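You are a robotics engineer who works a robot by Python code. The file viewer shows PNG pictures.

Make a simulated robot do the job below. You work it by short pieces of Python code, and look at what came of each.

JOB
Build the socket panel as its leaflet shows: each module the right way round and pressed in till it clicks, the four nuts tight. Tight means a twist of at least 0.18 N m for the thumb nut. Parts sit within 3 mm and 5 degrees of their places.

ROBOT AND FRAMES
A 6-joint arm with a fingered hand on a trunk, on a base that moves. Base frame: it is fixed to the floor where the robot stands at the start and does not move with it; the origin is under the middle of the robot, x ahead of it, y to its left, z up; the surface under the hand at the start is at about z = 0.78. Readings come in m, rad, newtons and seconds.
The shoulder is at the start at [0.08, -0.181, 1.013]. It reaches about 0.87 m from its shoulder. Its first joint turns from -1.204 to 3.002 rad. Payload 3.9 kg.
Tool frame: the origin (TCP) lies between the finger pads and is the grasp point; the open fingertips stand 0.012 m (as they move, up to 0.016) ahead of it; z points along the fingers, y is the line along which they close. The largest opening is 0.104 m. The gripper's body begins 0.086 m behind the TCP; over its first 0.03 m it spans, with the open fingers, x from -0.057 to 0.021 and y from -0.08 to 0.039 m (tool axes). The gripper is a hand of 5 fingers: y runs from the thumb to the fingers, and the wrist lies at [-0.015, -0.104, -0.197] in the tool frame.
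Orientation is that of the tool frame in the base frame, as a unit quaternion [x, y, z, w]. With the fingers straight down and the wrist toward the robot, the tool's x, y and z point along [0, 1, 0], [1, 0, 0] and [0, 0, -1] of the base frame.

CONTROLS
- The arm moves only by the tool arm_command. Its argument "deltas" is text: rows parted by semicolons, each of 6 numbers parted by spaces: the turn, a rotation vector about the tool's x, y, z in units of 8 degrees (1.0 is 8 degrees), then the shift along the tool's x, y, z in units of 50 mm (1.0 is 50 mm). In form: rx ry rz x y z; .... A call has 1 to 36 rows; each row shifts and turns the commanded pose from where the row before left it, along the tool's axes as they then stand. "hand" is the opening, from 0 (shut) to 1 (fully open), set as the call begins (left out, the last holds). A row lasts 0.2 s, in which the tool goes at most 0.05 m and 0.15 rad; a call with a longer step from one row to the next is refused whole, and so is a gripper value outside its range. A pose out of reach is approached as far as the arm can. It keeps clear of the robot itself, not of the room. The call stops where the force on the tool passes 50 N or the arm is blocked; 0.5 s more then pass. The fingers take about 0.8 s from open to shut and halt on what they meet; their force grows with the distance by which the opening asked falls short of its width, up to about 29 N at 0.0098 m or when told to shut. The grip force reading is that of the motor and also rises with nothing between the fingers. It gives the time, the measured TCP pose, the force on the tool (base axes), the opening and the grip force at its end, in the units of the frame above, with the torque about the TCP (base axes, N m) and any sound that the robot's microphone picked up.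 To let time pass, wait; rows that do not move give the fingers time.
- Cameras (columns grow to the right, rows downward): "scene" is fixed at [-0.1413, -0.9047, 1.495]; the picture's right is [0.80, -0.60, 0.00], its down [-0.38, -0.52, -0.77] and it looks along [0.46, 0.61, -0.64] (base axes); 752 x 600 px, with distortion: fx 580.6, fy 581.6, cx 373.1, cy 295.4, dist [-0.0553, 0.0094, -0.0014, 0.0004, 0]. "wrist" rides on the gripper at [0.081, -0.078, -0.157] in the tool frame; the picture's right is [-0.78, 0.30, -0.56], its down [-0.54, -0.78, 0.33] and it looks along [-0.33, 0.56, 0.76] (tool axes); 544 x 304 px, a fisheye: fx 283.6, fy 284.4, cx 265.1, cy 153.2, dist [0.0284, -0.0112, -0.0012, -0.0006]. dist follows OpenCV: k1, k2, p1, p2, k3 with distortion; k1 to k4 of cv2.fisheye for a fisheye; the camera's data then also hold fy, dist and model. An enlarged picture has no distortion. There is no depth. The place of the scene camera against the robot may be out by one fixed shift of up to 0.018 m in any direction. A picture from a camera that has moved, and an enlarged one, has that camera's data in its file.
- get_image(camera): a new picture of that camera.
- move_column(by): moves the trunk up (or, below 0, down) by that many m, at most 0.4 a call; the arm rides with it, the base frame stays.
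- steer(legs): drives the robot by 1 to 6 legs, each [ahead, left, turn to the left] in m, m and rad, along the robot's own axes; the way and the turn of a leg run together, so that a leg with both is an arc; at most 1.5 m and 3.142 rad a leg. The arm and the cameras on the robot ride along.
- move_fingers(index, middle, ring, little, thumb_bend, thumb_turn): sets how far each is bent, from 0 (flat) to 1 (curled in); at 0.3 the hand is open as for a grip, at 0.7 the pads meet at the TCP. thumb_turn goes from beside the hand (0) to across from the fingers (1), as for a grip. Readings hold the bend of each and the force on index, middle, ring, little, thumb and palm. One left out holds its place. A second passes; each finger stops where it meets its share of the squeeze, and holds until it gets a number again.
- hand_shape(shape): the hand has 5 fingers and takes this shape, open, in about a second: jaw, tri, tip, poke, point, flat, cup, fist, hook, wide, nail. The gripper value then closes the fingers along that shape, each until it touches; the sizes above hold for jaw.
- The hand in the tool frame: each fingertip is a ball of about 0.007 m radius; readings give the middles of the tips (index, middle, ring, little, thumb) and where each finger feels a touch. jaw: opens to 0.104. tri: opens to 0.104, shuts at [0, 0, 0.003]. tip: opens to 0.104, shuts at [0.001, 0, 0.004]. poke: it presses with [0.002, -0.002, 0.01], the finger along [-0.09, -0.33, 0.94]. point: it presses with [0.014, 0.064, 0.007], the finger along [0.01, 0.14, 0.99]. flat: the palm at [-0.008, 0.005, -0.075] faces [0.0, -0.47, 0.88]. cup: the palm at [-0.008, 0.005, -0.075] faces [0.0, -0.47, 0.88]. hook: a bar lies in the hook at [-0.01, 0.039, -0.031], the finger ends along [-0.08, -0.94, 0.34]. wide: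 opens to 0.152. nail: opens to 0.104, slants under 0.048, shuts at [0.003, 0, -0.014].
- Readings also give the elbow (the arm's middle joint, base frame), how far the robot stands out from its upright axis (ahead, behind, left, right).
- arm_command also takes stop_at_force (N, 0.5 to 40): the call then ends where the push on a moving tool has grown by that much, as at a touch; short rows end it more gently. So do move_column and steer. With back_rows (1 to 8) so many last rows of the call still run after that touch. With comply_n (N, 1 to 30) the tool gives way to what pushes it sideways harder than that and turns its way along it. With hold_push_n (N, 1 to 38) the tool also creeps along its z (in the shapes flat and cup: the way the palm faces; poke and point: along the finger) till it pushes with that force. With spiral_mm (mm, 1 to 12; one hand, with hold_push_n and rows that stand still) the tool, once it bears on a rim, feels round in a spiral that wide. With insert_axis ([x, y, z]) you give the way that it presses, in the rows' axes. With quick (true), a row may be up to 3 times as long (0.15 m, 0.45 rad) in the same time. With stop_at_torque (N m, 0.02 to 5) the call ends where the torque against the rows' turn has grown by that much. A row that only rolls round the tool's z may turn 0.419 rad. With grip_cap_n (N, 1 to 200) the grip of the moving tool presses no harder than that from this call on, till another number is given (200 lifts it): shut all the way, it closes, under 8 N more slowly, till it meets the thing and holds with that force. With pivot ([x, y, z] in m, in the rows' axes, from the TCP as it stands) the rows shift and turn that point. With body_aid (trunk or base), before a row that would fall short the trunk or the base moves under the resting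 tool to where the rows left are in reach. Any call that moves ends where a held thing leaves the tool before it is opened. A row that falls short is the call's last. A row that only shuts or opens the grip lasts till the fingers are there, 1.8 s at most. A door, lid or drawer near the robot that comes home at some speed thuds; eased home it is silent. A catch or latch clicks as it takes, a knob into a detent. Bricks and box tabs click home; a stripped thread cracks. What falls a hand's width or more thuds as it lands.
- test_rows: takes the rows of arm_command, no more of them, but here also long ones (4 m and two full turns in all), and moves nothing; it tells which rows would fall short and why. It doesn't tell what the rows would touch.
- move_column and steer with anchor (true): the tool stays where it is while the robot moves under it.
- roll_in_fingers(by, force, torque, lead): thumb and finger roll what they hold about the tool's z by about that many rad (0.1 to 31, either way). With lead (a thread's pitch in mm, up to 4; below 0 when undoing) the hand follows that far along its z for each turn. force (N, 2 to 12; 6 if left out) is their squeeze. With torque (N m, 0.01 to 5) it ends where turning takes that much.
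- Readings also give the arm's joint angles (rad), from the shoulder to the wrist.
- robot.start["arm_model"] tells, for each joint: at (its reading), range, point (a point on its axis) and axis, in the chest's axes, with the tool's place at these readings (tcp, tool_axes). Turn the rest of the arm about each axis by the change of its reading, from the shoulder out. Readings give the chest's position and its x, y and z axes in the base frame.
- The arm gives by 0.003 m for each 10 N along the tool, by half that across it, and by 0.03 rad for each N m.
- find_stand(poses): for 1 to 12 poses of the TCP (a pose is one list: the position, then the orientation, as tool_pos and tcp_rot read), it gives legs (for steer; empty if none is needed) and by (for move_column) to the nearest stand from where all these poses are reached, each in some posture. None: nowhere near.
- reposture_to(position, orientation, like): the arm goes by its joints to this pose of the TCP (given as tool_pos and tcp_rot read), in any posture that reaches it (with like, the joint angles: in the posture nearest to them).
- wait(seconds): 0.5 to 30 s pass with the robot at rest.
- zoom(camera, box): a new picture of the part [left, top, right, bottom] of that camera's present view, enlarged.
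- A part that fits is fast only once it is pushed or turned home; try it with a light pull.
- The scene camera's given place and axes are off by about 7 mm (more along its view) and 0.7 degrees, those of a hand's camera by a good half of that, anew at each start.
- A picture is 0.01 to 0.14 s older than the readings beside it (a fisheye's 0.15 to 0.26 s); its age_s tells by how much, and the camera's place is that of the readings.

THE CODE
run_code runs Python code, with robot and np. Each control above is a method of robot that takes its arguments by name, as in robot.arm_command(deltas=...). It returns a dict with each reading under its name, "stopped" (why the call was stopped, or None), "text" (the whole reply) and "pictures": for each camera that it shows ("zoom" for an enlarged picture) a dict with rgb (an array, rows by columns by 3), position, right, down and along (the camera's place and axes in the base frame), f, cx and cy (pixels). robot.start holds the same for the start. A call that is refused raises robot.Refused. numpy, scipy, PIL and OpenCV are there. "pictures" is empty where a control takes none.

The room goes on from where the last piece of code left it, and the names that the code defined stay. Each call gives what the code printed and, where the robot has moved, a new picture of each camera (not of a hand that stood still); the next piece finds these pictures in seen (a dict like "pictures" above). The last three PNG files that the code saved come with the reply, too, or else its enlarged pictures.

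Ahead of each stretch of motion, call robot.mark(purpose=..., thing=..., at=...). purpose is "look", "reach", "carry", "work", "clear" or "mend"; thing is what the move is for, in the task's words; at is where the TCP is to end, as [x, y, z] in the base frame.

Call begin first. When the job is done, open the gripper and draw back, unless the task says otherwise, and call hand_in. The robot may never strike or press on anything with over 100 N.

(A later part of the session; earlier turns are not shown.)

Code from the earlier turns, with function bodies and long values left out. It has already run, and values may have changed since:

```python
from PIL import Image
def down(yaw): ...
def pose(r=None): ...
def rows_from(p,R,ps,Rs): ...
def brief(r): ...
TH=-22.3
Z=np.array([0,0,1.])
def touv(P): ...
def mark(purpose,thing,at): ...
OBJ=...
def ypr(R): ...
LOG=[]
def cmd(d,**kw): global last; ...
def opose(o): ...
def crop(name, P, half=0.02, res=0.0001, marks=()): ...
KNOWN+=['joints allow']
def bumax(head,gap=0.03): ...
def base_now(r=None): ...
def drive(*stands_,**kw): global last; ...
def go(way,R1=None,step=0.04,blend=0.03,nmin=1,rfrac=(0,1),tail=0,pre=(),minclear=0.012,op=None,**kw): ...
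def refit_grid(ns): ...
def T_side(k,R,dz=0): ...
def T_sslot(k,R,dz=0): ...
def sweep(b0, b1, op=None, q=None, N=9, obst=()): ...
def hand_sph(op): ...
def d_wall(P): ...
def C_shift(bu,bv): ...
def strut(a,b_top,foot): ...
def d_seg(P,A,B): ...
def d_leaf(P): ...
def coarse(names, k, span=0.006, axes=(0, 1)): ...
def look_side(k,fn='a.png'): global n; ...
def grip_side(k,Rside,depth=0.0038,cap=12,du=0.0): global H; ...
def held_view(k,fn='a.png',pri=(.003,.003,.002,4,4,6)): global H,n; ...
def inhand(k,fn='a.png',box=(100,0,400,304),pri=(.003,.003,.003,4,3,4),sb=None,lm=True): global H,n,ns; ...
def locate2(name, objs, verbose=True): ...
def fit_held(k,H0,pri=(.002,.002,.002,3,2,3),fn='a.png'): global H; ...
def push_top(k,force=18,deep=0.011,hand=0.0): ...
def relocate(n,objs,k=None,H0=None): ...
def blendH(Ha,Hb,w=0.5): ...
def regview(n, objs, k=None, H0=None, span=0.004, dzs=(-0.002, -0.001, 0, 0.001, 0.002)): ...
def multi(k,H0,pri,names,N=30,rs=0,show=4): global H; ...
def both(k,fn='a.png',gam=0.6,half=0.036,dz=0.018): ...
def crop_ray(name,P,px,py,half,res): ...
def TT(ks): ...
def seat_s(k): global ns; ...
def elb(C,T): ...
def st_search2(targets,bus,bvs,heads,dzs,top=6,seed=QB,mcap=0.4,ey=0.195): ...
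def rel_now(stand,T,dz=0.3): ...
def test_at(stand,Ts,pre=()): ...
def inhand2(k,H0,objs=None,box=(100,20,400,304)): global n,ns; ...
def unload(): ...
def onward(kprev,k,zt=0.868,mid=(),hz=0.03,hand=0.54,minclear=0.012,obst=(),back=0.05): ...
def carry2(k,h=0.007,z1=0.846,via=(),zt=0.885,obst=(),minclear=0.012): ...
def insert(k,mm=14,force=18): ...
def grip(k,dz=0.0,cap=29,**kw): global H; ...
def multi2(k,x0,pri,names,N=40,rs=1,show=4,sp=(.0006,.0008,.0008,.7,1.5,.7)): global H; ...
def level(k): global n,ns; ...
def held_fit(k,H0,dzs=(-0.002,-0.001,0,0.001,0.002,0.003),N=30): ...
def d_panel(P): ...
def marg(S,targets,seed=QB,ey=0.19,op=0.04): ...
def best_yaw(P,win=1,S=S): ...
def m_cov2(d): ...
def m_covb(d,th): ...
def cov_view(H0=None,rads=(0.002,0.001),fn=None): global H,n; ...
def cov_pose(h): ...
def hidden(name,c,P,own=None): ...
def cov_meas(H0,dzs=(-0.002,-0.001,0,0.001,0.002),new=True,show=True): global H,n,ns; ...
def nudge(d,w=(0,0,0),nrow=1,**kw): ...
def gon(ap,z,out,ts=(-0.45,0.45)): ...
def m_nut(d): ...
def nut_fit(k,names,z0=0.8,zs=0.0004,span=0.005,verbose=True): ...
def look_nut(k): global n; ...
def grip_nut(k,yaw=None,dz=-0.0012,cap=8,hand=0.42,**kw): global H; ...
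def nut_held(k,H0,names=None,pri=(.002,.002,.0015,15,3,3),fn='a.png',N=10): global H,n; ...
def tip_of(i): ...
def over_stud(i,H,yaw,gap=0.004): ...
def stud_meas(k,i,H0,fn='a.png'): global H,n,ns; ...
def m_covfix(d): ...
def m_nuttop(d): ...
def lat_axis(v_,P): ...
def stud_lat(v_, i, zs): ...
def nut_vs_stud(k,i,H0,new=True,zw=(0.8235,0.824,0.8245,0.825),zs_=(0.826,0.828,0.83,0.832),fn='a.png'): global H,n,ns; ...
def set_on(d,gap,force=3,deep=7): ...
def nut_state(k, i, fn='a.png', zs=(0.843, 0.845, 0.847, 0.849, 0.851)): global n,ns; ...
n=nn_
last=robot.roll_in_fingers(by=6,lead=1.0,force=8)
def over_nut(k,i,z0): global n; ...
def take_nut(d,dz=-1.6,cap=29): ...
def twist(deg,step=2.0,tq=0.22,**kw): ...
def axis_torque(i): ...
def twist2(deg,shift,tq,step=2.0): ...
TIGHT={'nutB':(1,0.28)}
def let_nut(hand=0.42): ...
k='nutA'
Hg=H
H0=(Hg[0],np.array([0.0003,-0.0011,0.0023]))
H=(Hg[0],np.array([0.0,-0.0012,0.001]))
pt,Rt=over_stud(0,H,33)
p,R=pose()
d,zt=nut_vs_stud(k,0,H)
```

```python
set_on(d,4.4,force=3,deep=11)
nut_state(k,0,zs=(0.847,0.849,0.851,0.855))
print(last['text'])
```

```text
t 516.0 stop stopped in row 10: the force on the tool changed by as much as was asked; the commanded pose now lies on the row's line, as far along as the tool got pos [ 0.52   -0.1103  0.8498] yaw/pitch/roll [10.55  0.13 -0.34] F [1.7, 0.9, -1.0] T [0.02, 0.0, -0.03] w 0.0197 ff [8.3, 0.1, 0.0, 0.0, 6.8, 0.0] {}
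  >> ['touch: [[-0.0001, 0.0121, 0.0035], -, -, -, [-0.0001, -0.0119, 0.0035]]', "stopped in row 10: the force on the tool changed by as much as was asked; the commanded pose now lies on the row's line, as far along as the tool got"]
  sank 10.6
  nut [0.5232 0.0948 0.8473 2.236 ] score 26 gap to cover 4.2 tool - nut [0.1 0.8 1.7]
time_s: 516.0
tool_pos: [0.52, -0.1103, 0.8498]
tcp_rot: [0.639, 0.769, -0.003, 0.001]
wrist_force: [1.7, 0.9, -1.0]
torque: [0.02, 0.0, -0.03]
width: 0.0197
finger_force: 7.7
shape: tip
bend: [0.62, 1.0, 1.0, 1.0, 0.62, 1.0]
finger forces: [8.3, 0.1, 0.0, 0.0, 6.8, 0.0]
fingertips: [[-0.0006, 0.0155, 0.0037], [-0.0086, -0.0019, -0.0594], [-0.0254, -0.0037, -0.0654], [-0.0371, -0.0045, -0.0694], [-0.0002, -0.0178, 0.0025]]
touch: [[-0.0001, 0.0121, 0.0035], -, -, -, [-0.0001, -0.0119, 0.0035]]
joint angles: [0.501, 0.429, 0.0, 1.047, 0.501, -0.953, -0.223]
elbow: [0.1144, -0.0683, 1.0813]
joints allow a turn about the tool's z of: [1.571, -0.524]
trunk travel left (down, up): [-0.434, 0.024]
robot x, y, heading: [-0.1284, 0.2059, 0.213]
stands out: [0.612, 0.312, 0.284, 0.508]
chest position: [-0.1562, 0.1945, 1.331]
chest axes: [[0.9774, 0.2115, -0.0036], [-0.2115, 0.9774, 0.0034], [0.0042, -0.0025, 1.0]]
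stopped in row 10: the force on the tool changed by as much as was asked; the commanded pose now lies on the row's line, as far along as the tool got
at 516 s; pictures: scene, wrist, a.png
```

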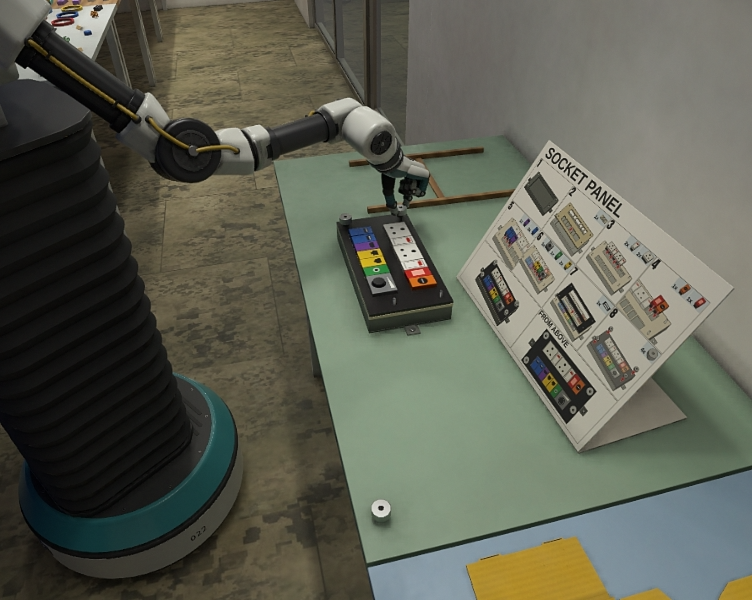

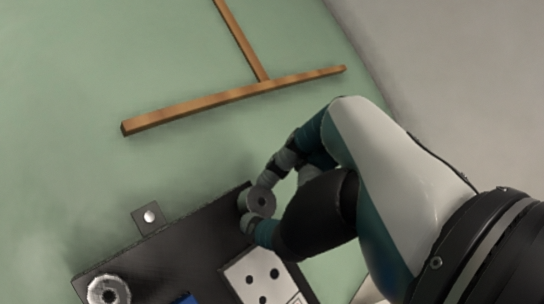

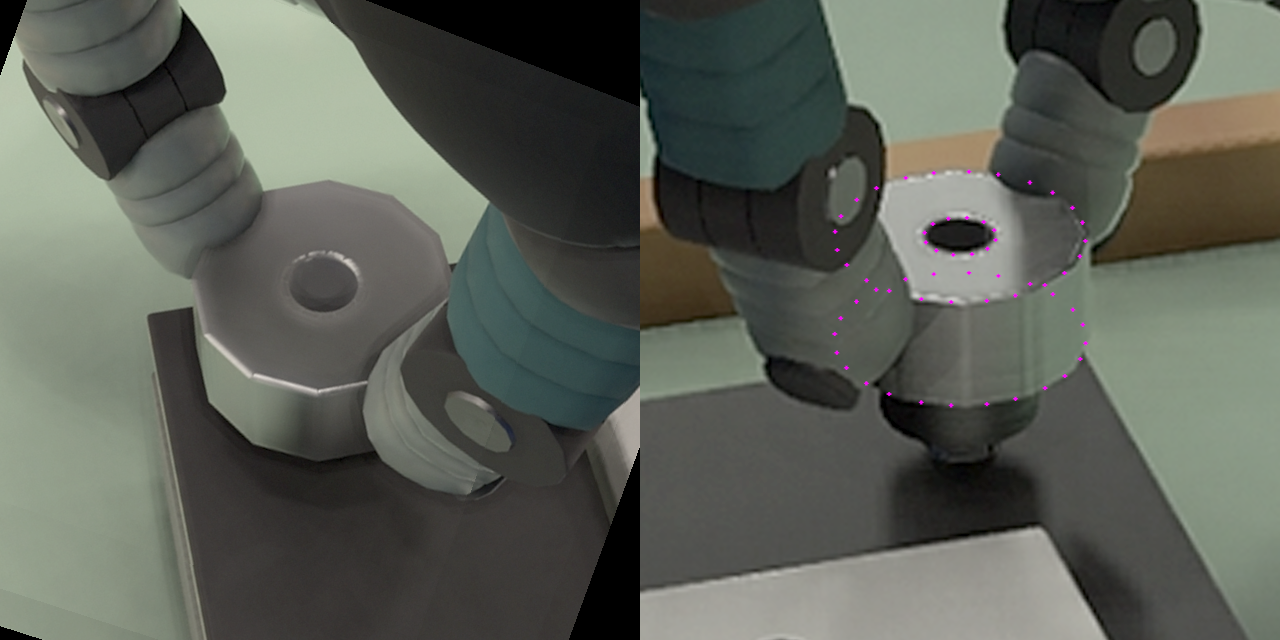

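```python
p,R=pose();mark('work','thumb nut',p-0.007*Z)
ps=[p+0.0006*R[:,1]-Z*z_ for z_ in(0.0005,0.002,0.0038)]
cmd(rows_from(p,R,ps,[R]*3),hand=0.29,stop_at_force=6)
def roll(by,**kw):
    global last
    y0=ypr(pose()[1])[0];p0=pose()[0];t0=last['time_s']
    last=robot.roll_in_fingers(by=by,**kw);LOG.append(last);brief(last)
    print('  >>',[l for l in last['text'].split('\n') if not any(l.startswith(k_) for k_ in KNOWN)])
    print('  wrist turned %.1f'%(ypr(pose()[1])[0]-y0),'moved',(touv(pose()[0]-p0)*1000).round(1),'took',round(last['time_s']-t0,1),last['fingertips'][0],last['fingertips'][4])
roll(16,lead=1)
nut_state(k,0,zs=(0.843,0.845,0.847))
```

```text
t 517.8 stop None pos [ 0.52   -0.1108  0.8473] yaw/pitch/roll [10.55  0.2  -0.43] F [0.1, 0.3, 0.0] T [0.0, -0.04, -0.01] w 0.0293 ff [0.0, 0.1, 0.1, 0.0, 0.0, 0.0] {}
t 563.5 stop None pos [ 0.5205 -0.1103  0.8435] yaw/pitch/roll [10.55  0.2  -0.43] F [-0.2, 0.8, 0.2] T [-0.01, -0.02, 0.01] w 0.0272 ff [0.0, 0.0, 0.0, 0.0, 0.0, 0.0] {}
  >> ['mean force: [0.16, 0.09, -0.08]', 'fingers rolled: 15.97', 'strokes: 22']
  wrist turned 0.0 moved [ 0.3  0.7 -3.8] took 45.7 [0.0077, 0.0204, 0.0039] [-0.0069, -0.0212, 0.0028]
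  nut [ 0.5232  0.0948  0.8446 18.7741] score 25 gap to cover 1.5 tool - nut [ 1.5 -0.5 -1.2]
at 564 s; pictures: scene, wrist, a.png
```

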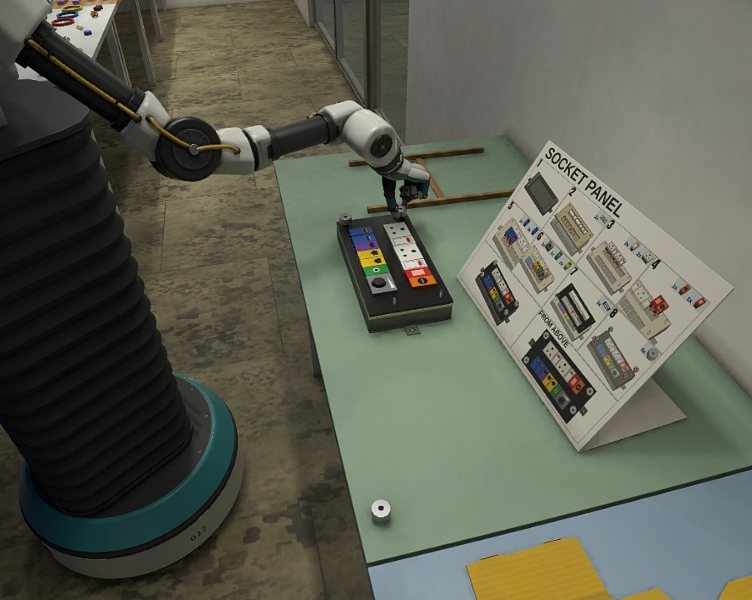

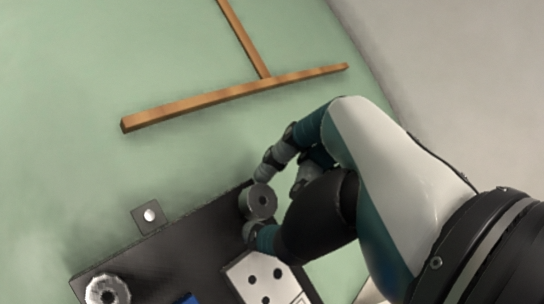

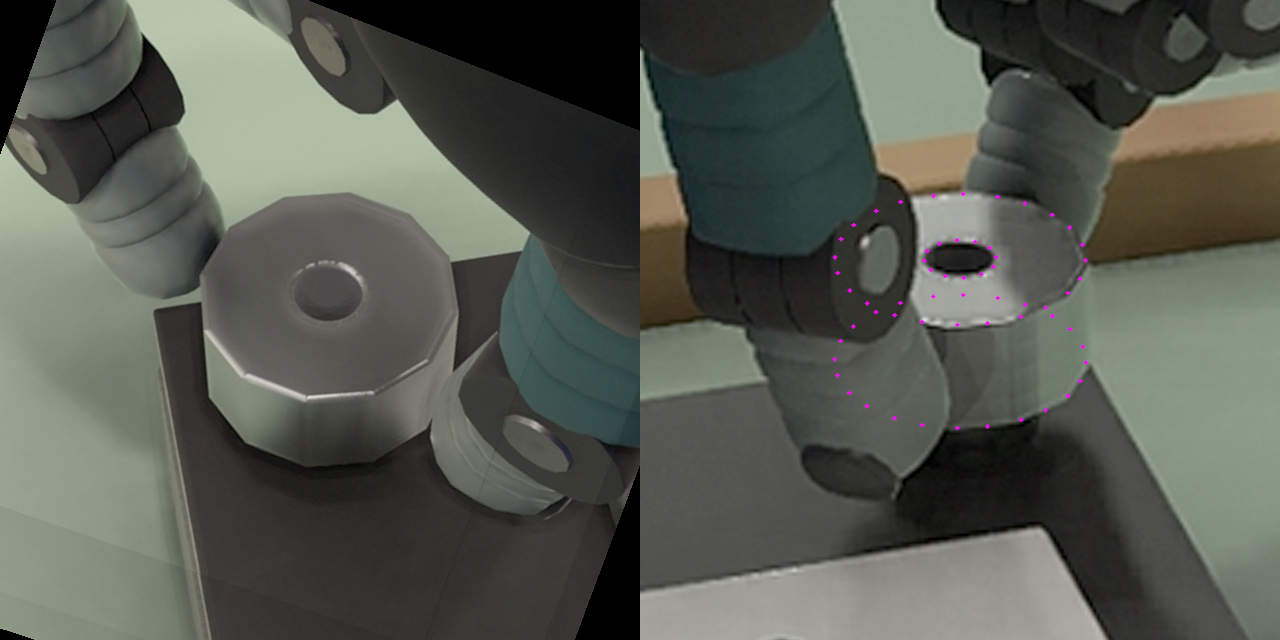

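```python
roll(10,torque=0.06)
nut_state(k,0,zs=(0.843,0.844))
```

```text
t 590.1 stop the twist at the wrist rose to the torque asked for pos [ 0.5202 -0.1101  0.8431] yaw/pitch/roll [10.55  0.2  -0.43] F [-0.5, -0.1, -0.4] T [0.03, 0.03, 0.02] w 0.0271 ff [0.0, 0.0, 0.0, 0.0, 0.0, 0.0] {}
  >> ['mean force: [-0.68, -0.52, 0.26]', 'fingers rolled: 8.308', 'strokes: 12', 'stopped: the twist at the wrist rose to the torque asked for']
  wrist turned 0.0 moved [-0.4  0.1 -0.4] took 26.6 [-0.0007, 0.0222, 0.0047] [-0.0005, -0.0221, 0.0033]
  nut [0.5232 0.0948 0.8433 1.5797] score 29 gap to cover 0.2 tool - nut [ 1.2 -0.5 -0.4]
at 590 s; pictures: scene, wrist, a.png
```

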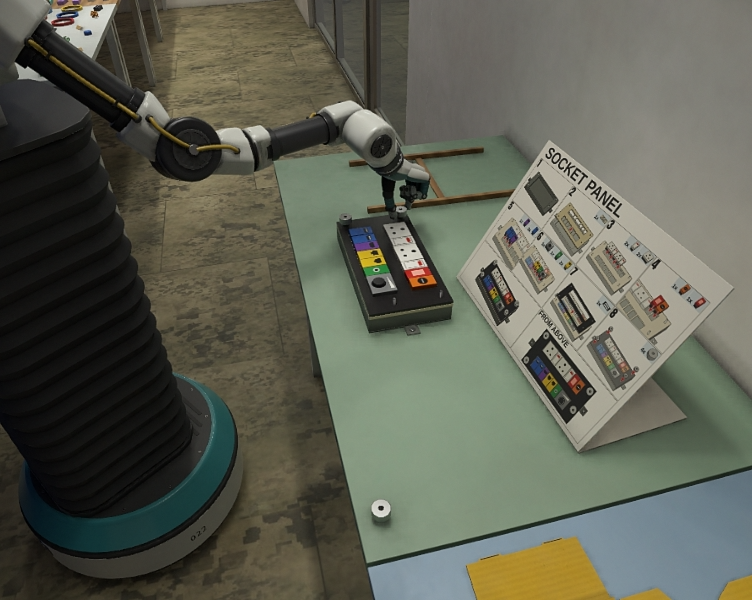

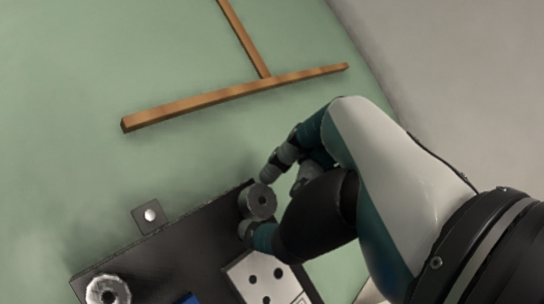

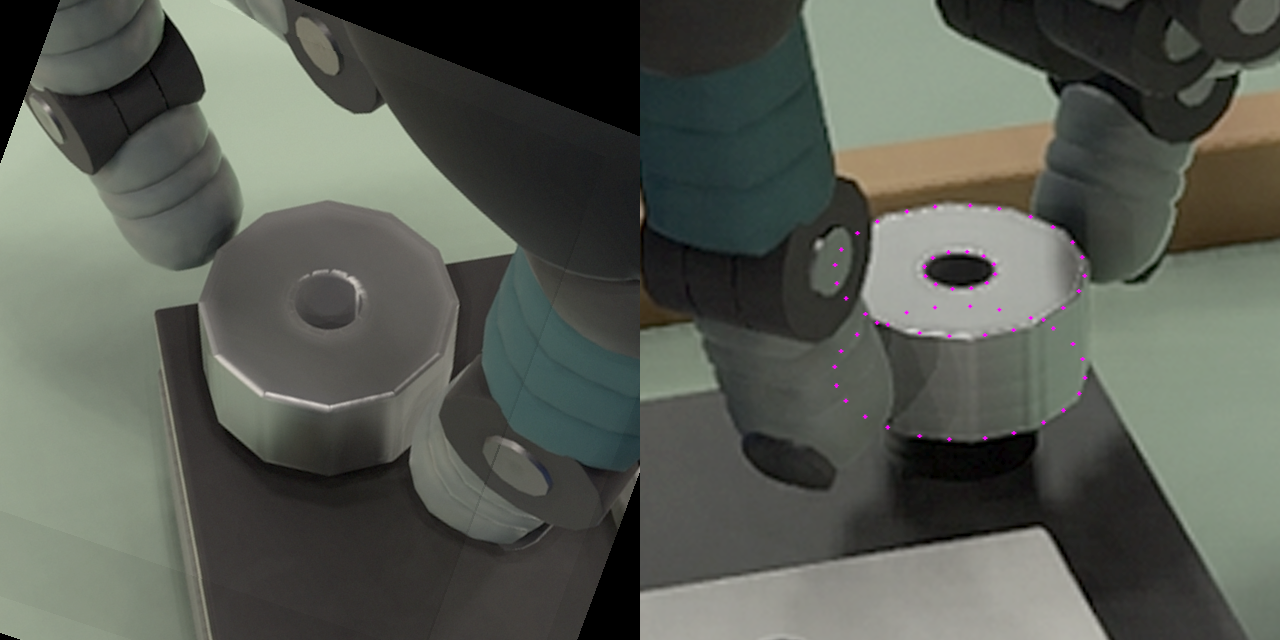

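```python
d,os_=over_nut(k,0,0.8433)
p,R=pose();mark('work','thumb nut',p-0.001*Z)
take_nut(d)
print(last['torque'],last['mean force'])
twist(50,tq=0.22)
print('axis torque',axis_torque(0))
nut_state(k,0,zs=(0.843,0.844))
```

```text
nut [ 0.5232  0.0948  0.8433 23.3848] score 30 gap to cover 0.2 tool - nut [ 1.2 -0.5 -0.4]
nutA [0.5248 0.0937 0.8427 3.1218] score 28
  tool - nut [-0.4  0.6  0.2] [32.7  0.2 -0.3] nut yaw (scene) 23.4
t 591.1 stop None pos [ 0.521  -0.1126  0.8427] yaw/pitch/roll [10.55  0.2  -0.43] F [-0.3, -0.5, 0.7] T [0.02, 0.0, 0.01] w 0.0287 ff [0.1, 0.0, 0.0, 0.0, 0.1, 0.0] {}
t 592.5 stop None pos [ 0.519  -0.1121  0.8418] yaw/pitch/roll [10.55  0.2  -0.43] F [-1.2, 0.5, 1.0] T [-0.04, 0.02, -0.02] w 0.0157 ff [25.9, 0.1, 0.0, 0.1, 27.8, 0.0] {}
  >> ['mean force: [-0.67, -0.03, 0.06]', 'touch: [[0.001, 0.0116, 0.0041], -, -, -, [-0.0003, -0.0124, 0.0028]]']
[0.001, 0.0149, 0.004] [-0.001, -0.0171, 0.0034]
[-0.04, 0.02, -0.02] [-0.67, -0.03, 0.06]
t 598.9 stop stopped in row 17: the torque grew by the amount asked; the commanded pose is now the measured one pos [ 0.5192 -0.1119  0.8418] yaw/pitch/roll [-20.78   0.19  -0.13] F [-2.4, -0.5, -0.1] T [0.0, 0.05, 0.22] w 0.0151 ff [28.1, 0.0, 0.0, 0.0, 30.4, 0.0] {}
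  >> ['touch: [[-0.0002, 0.0122, 0.0041], -, -, -, [0.0004, -0.0132, 0.0024]]', 'stopped in row 17: the torque grew by the amount asked; the commanded pose is now the measured one']
  turned 31.3 torque [0.0, 0.05, 0.22] [0.0, 0.0155, 0.0046] [-0.001, -0.0171, 0.0034] None
axis torque 0.21793016250834832
  nut [ 0.5232  0.0948  0.843  18.9387] score 32 gap to cover -0.1 tool - nut [ 2.6 -0.7 -2. ]
at 599 s; pictures: scene, wrist, a.png
```

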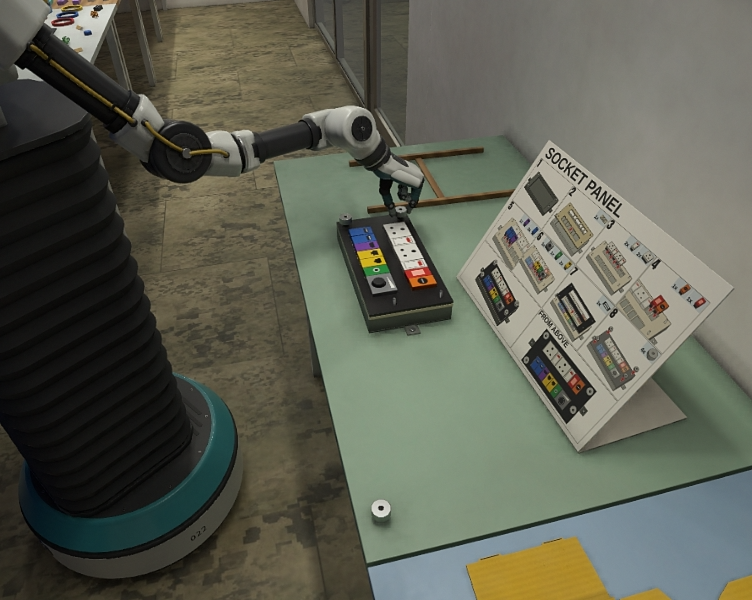

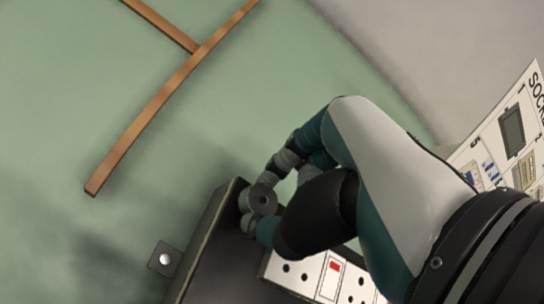

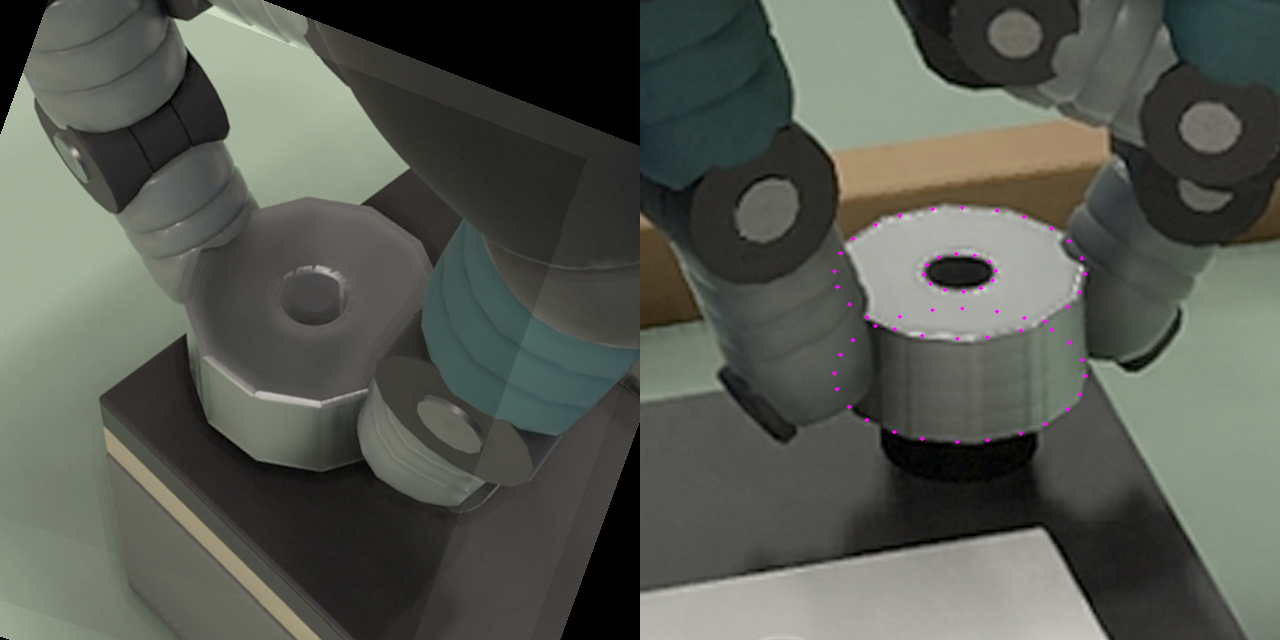

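```python
twist(10,tq=0.05)
print('axis torque',axis_torque(0))
nut_state(k,0,zs=(0.843,))
```

```text
t 600.5 stop stopped in row 4: the torque grew by the amount asked; the commanded pose is now the measured one pos [ 0.5192 -0.1119  0.8417] yaw/pitch/roll [-27.23   0.06   0.1 ] F [-1.6, -0.3, 0.1] T [0.02, 0.01, 0.26] w 0.0152 ff [28.5, 0.0, 0.0, 0.1, 30.8, 0.0] {}
  >> ['touch: [[-0.0005, 0.0122, 0.0038], -, -, -, [0.0001, -0.0131, 0.0034]]', 'stopped in row 4: the torque grew by the amount asked; the commanded pose is now the measured one']
  turned 6.5 torque [0.02, 0.01, 0.26] [0.0, 0.0155, 0.0046] [-0.001, -0.0171, 0.0034] None
axis torque 0.2585908020932542
  nut [0.5232 0.0948 0.843  0.2136] score 32 gap to cover -0.1 tool - nut [ 2.2 -0.9 -1.6]
at 600 s; pictures: scene, wrist, a.png
```

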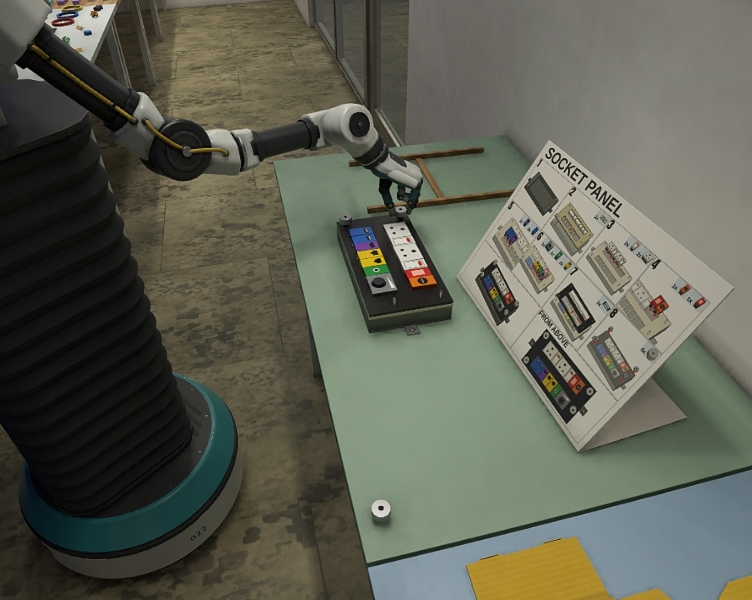

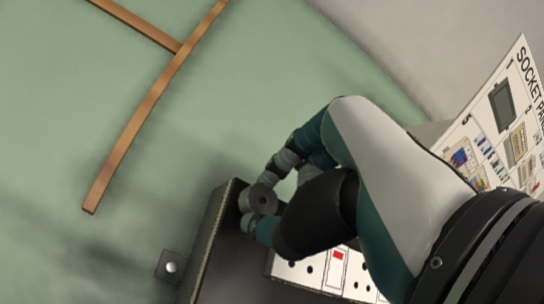

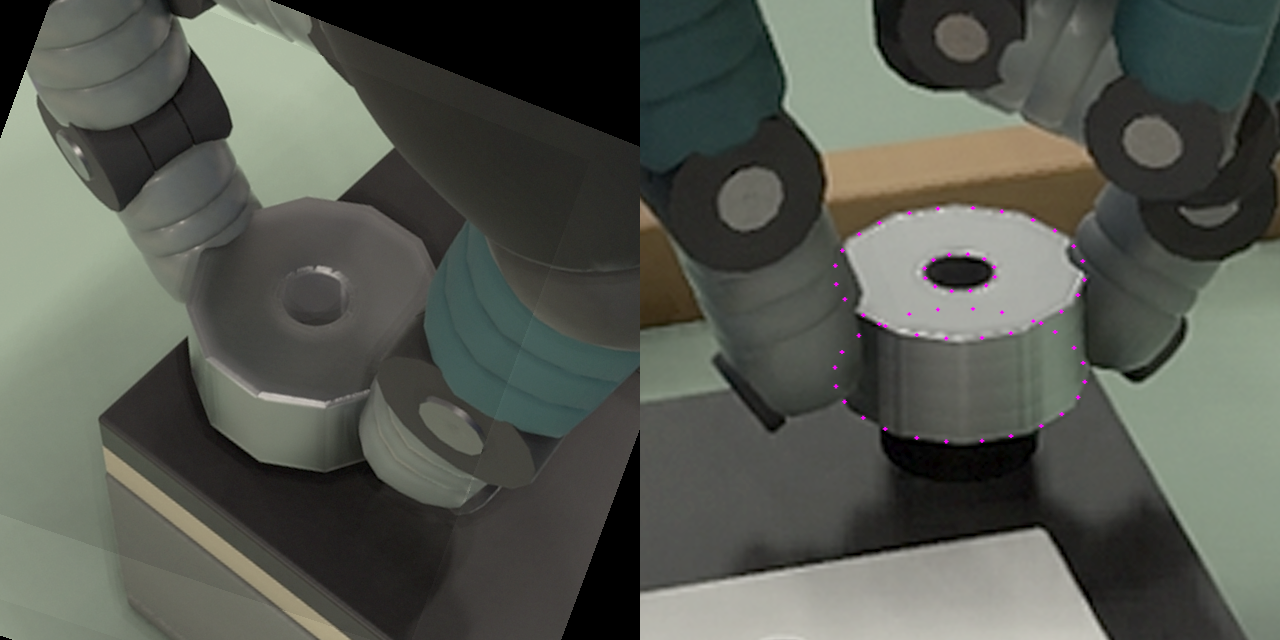

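```python
TIGHT['nutA']=0.26
print(TIGHT,OBJ['nutC'],base_now())
pC=opose(OBJ['nutC'])[1]
import itertools
S=[(a,b,c,0.3) for a in np.arange(-0.26,0.12,0.03) for b in np.arange(-0.35,0.2,0.04) for c in (-10,0,12,25,40,55,67) if a<=bumax(c,0.03) and min(np.hypot(0.35-a,lv-b) for lv in(0.46,-0.52,-0.63))>0.38]
print(len(S))
yawsC=(-92,-62,-32,-2,28,58)
T=[(pC,down(TH+y)) for y in yawsC]+[(pC+0.07*Z,down(TH+y)) for y in yawsC]+[(tip_of(3)+0.007*Z,down(TH+y)) for y in (30,-15)]+[(tip_of(3)+0.035*Z,down(TH+30))]
M=marg(S,T);S=np.array(S)
for j,y in enumerate(yawsC):
    sc=np.minimum(np.minimum(M[:,j],M[:,6+j]),M[:,12:].min(1))
    dist=np.hypot(S[:,0]+0.197,S[:,1]-0.142)
    sc2=np.minimum(sc,0.35)-0.2*dist
    print('yaw',y)
    for i in np.argsort(-sc2)[:4]: print('   ',S[i].round(3),M[i,[j,6+j,12,13,14]].round(2))
```

```text
{'nutB': (1, 0.28), 'nutA': 0.26} [ 0.3224275  -0.51884426  0.79991716 -2.16132022] (np.float64(-0.19692695108775654), np.float64(0.1417785101321083), np.float64(12.204001036286535))
1130
yaw -92
    [-0.17  0.09  0.    0.3 ] [0.35 0.49 0.81 0.86 0.76]
    [ -0.14   0.09 -10.     0.3 ] [0.38 0.66 0.84 0.64 0.87]
    [-0.14  0.09  0.    0.3 ] [0.61 0.38 0.77 0.87 0.71]
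    [ -0.11   0.13 -10.     0.3 ] [0.35 0.59 0.9  0.76 0.86]
yaw -62
    [-0.2   0.09  0.    0.3 ] [0.42 0.42 0.85 0.84 0.81]
    [ -0.14   0.13 -10.     0.3 ] [0.41 0.52 0.93 0.74 0.9 ]
    [ -0.17   0.09 -10.     0.3 ] [0.45 0.62 0.81 0.63 0.84]
    [ -0.14   0.09 -10.     0.3 ] [0.65 0.53 0.84 0.64 0.87]
yaw -32
    [ -0.14   0.13 -10.     0.3 ] [0.43 0.4  0.93 0.74 0.9 ]
    [ -0.17   0.09 -10.     0.3 ] [0.48 0.49 0.81 0.63 0.84]
    [ -0.14   0.09 -10.     0.3 ] [0.46 0.39 0.84 0.64 0.87]
    [ -0.2    0.05 -10.     0.3 ] [0.54 0.59 0.71 0.55 0.73]
yaw -2
    [ -0.17   0.05 -10.     0.3 ] [0.54 0.4  0.73 0.55 0.75]
    [-0.26 -0.03  0.    0.3 ] [0.49 0.41 0.6  0.58 0.72]
    [-0.26 -0.07  0.    0.3 ] [0.5  0.44 0.59 0.46 0.67]
    [-0.26 -0.11  0.    0.3 ] [0.54 0.5  0.55 0.36 0.6 ]
yaw 28
    [-0.26 -0.07  0.    0.3 ] [0.4  0.41 0.59 0.46 0.67]
    [-0.26 -0.11  0.    0.3 ] [0.62 0.43 0.55 0.36 0.6 ]
    [-0.23 -0.03  0.    0.3 ] [0.32 0.31 0.75 0.58 0.77]
    [ -0.23  -0.07 -10.     0.3 ] [0.48 0.62 0.4  0.31 0.35]
yaw 58
    [-0.23 -0.23  0.    0.3 ] [0.71 0.54 0.36 0.25 0.36]
    [-0.17 -0.07  0.    0.3 ] [0.48 0.21 0.67 0.31 0.68]
    [-0.26 -0.15  0.    0.3 ] [0.22 0.54 0.47 0.32 0.48]
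    [ -0.23  -0.15 -10.     0.3 ] [0.34 0.68 0.33 0.22 0.33]
at 600 s; pictures: none, as the robot has not moved
```

```python
p,R=pose();mark('clear','thumb nut',p+0.042*Z)
cmd('; '.join('0 0 0 %.5f %.5f %.5f'%tuple(R.T@Z*r/0.05) for r in (0,0.001,0.008,0.016,0.017)),hand=0.42,grip_cap_n=8)
SC=(-0.175,0.05,-10)
sweep(base_now(),SC)
k='nutC';pC=opose(OBJ[k])[1]
test_at(SC,[(pC+0.07*Z,down(TH-2)),(pC,down(TH-2)),(pC+0.08*Z,down(TH-2)),(tip_of(3)+0.03*Z,down(TH+28)),(tip_of(3)+0.005*Z,down(TH+28)),(tip_of(3)+0.005*Z,down(TH-15))])
```

```text
t 602.8 stop None pos [ 0.5198 -0.1122  0.885 ] yaw/pitch/roll [-27.9    0.06   0.1 ] F [-0.2, -0.3, 0.0] T [0.0, 0.01, -0.01] w 0.0444 ff [0.1, 0.0, 0.0, 0.0, 0.0, 0.1] {}
   sweep: leaf 0.071 wall 0.363 column 0.295 [] tool [[0.523, 0.096, 0.887], [0.516, -0.087, 0.887], [0.474, -0.265, 0.887]]
   every row is in reach
at 603 s; pictures: scene, wrist
```

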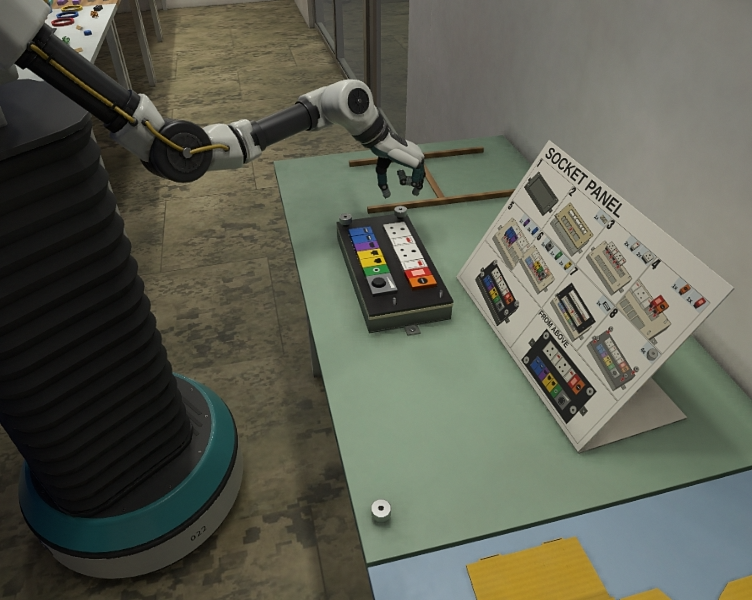

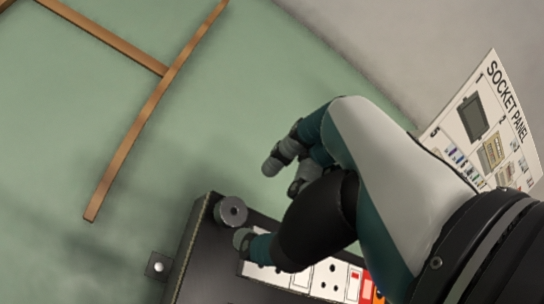

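```python
mark('reach','thumb nut',pC)
drive(SC)
p,R=pose();ph=pC+0.024*Z
go([np.r_[ph[:2],0.865]*0.8+0.2*p,ph],down(TH-2),step=0.035,blend=0.03,rfrac=(0,0.8))
look_nut(k)
```

```text
t 604.9 stop None pos [ 0.3374 -0.4278  0.8847] yaw/pitch/roll [-5.001e+01  4.000e-02  1.100e-01] F [-0.4, 0.4, -0.1] T [0.02, 0.02, 0.02] w 0.0445 ff [0.1, 0.1, 0.0, 0.0, 0.1, 0.1] {}
   base [ -0.177   0.048 -10.313] tool uvz [ 0.474 -0.268  0.885]
   check: margin 0.52 leaf/wall/table [0.129 0.422 0.045] q end [ 0.04  0.93  1.02  1.2  -0.66 -0.33]
t 608.3 stop None pos [ 0.1029 -0.6027  0.8233] yaw/pitch/roll [-24.5    0.03  -0.16] F [-0.3, -0.2, -0.1] T [0.01, 0.02, 0.02] w 0.0445 ff [0.0, 0.1, 0.0, 0.0, 0.1, 0.0] {}
   err uvz mm [ 1.5  0.3 -0.6] ang [-0.16  0.03 -0.2 ]
nutC [ 0.3224 -0.518   0.7981 -1.1313] score 26
  moved [-0.   0.9 -1.9  1. ]
  tool - nut [ 1.8 -0.8 25.2] [-2.3  0.  -0.1] [-0.0003, 0.029, 0.0048] [0.0007, -0.0301, 0.0028]
at 608 s; pictures: scene, wrist, a.png
```

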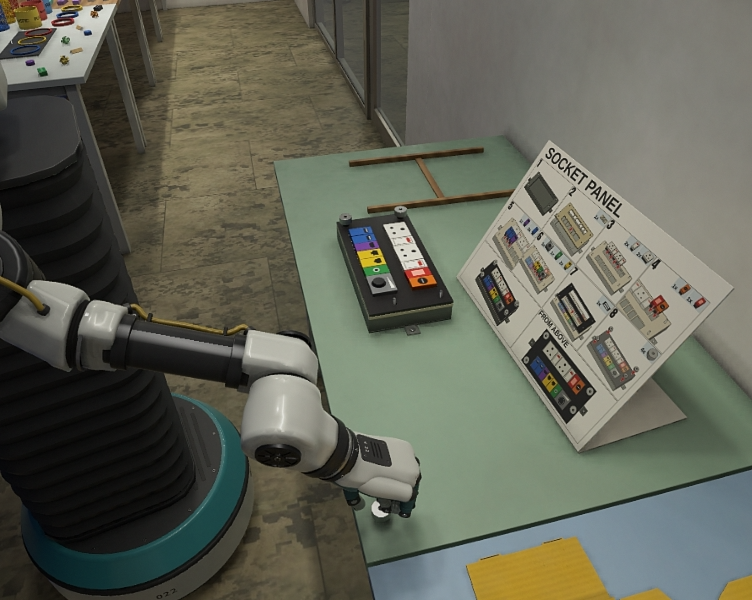

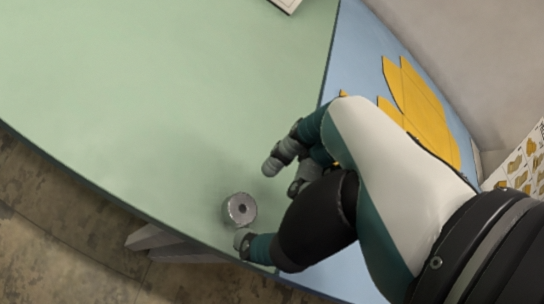

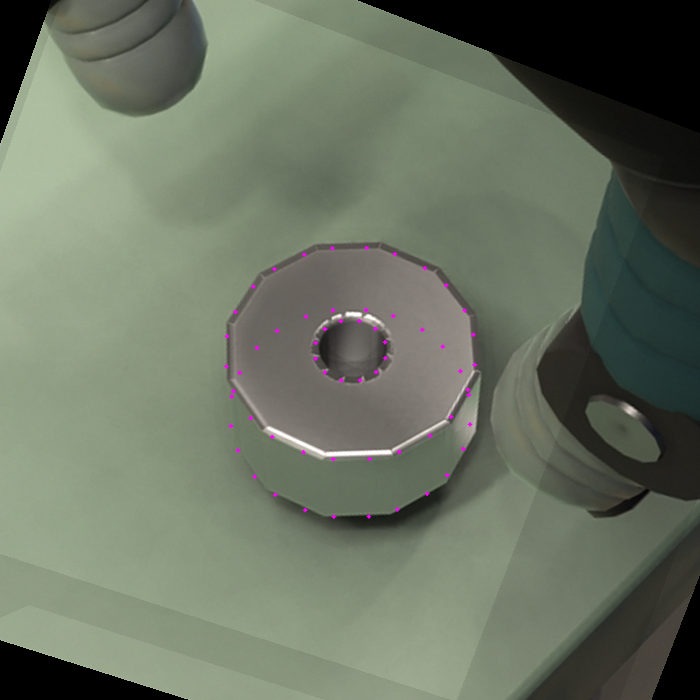

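```python
mark('reach','thumb nut',opose(OBJ[k])[1])
grip_nut(k,dz=0.0);Hg=H
H0=(Hg[0],np.array([0.0,-0.0008,-0.001]))
nut_held(k,H0,N=6)
```

```text
check: margin 0.55 leaf/wall/table [0.242 0.559 0.019] q end [ 0.14  0.87  0.87  1.22 -0.66 -0.49]
t 609.8 stop None pos [ 0.1023 -0.6008  0.797 ] yaw/pitch/roll [-23.41   0.    -0.  ] F [0.2, 0.0, 0.5] T [0.01, 0.01, -0.01] w 0.0445 ff [0.0, 0.0, 0.0, 0.0, 0.0, 0.0] {}
   err uvz mm [-0.6  0.9 -1.1] ang [-0.   -0.    0.02]
[-0.0003, 0.029, 0.0048] [-0.0005, -0.0302, 0.0034]
t 611.6 stop None pos [ 0.1007 -0.6018  0.7982] yaw/pitch/roll [-23.41   0.    -0.  ] F [-0.2, -0.5, -0.1] T [0.01, -0.02, 0.02] w 0.0237 ff [6.8, 0.1, 0.1, 0.0, 6.5, 0.0] {}
  >> ['mean force: [-0.04, 0.11, 0.14]', 'touch: [[0.0003, 0.0097, 0.0037], -, -, -, [-0.0023, -0.0154, 0.0026]]']
[0.0019, 0.0148, 0.0032] [0.0002, -0.0221, 0.0014]
  held [28, 24, 23, 23] [  0.3211  -0.5186   0.8011 -10.3464   2.7146   0.1993] H [-0.3 -3.4 -3.8] axis in tool [2.6 0.2]
at 612 s; pictures: scene, wrist, a.png
```

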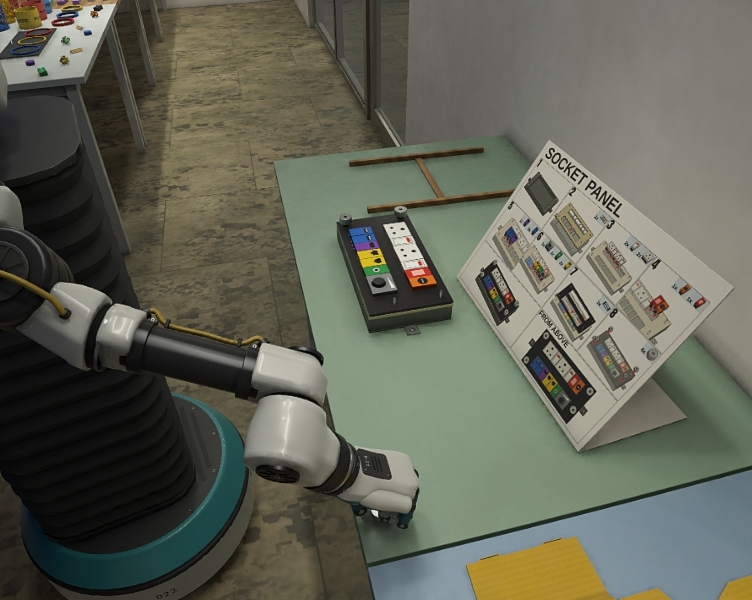

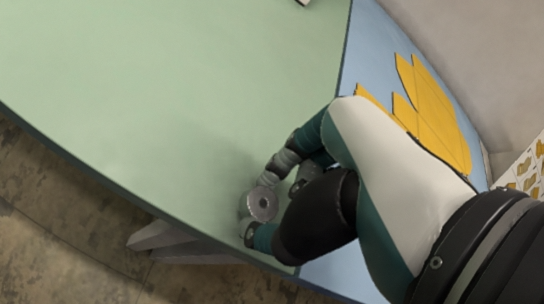

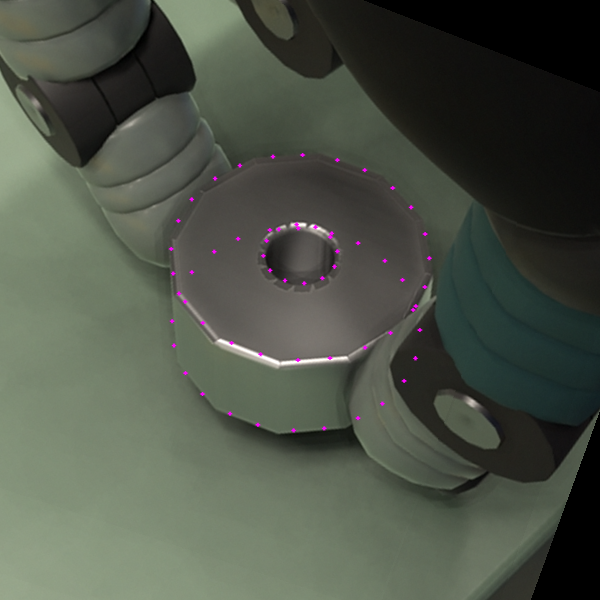

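```python
H=(Hg[0],np.array([-0.0005,-0.003,-0.003]))
pt,Rt=over_stud(3,H,28);p,R=pose();print(touv(pt))
mark('carry','thumb nut',pt-0.012*Z)
go([p+0.03*Z,np.r_[(p*0.6+pt*0.4)[:2],0.868],np.r_[pt[:2],0.87],pt],Rt,step=0.03,blend=0.02,rfrac=(0.15,0.85),pre=(0.004*Z,0.012*Z))
d,zt=nut_vs_stud(k,3,H)
```

```text
[ 0.4393827  -0.16499983  0.8564    ]
   check: margin 0.53 leaf/wall/table [0.134 0.441 0.022] q end [ 0.41  0.32  1.29  0.53 -1.11 -0.4 ]
t 615.6 stop None pos [ 0.3424 -0.3169  0.8568] yaw/pitch/roll [5.84 0.26 0.23] F [-0.1, 0.3, 0.3] T [0.02, 0.01, -0.02] w 0.0235 ff [3.0, 0.1, 0.0, 0.0, 2.9, 0.1] {}
  >> ['touch: [[-0.0004, 0.0107, 0.0043], -, -, -, [-0.0007, -0.0148, 0.0025]]']
   err uvz mm [-2.3  1.7  0.4] ang [0.23 0.25 0.14]
    w205 score 22 stud side -1.05 nut - stud -1.23 axis [-0.31 -0.95]
    s206 score 21 stud side -0.15 nut - stud -1.24 axis [ 0.96 -0.28]
  nut - stud (u,v) [-0.84  1.56] nut bottom above stud tip 4.9 top z 0.8603
at 616 s; pictures: scene, wrist, a.png
```

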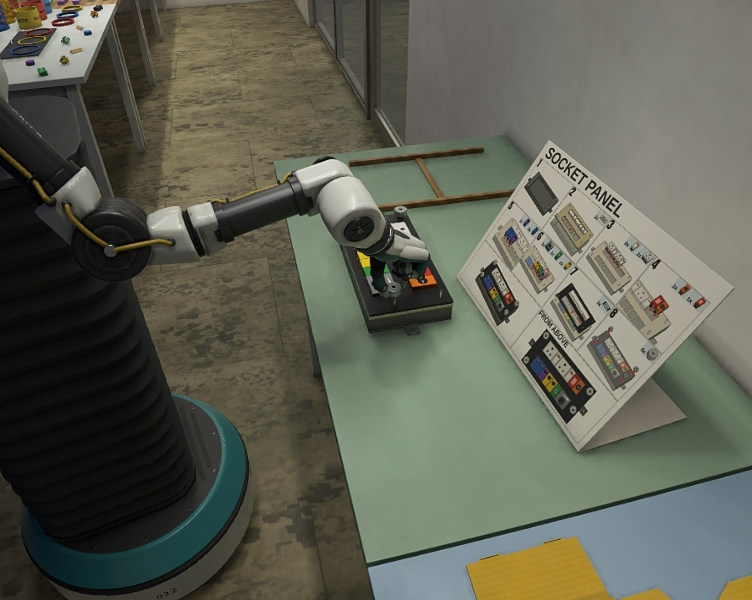

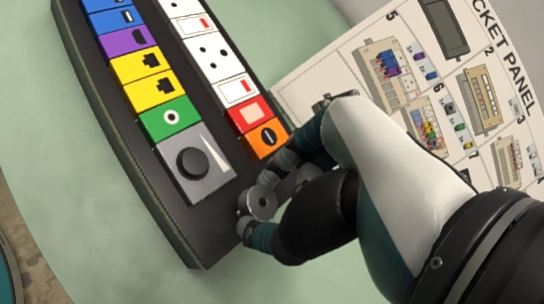

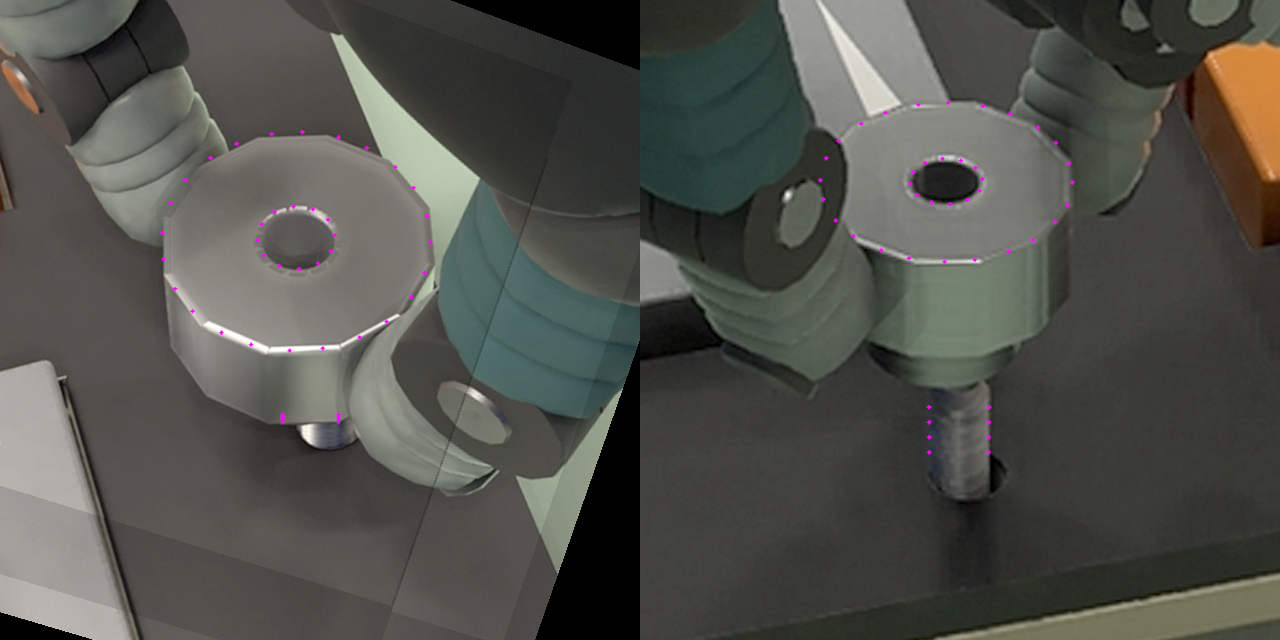

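```python
d,zt=nut_vs_stud(k,3,H,new=False,zw=(0.8205,0.821,0.8215))
im=crop(n,tip_of(3)+0.008*Z,0.032,0.0001)[:640,:640]
Image.fromarray((255*(im[380:480,270:390]/255.)**0.7).astype(np.uint8)).resize((960,800),Image.BICUBIC).save('b.png')
```

```text
    w205 score 22 stud side 0.85 nut - stud -3.13 axis [-0.31 -0.95]
    s206 score 21 stud side -0.15 nut - stud -1.24 axis [ 0.96 -0.28]
  nut - stud (u,v) [-0.3   3.38] nut bottom above stud tip 3.3 top z 0.8587
at 616 s; pictures: a.png, b.png
```

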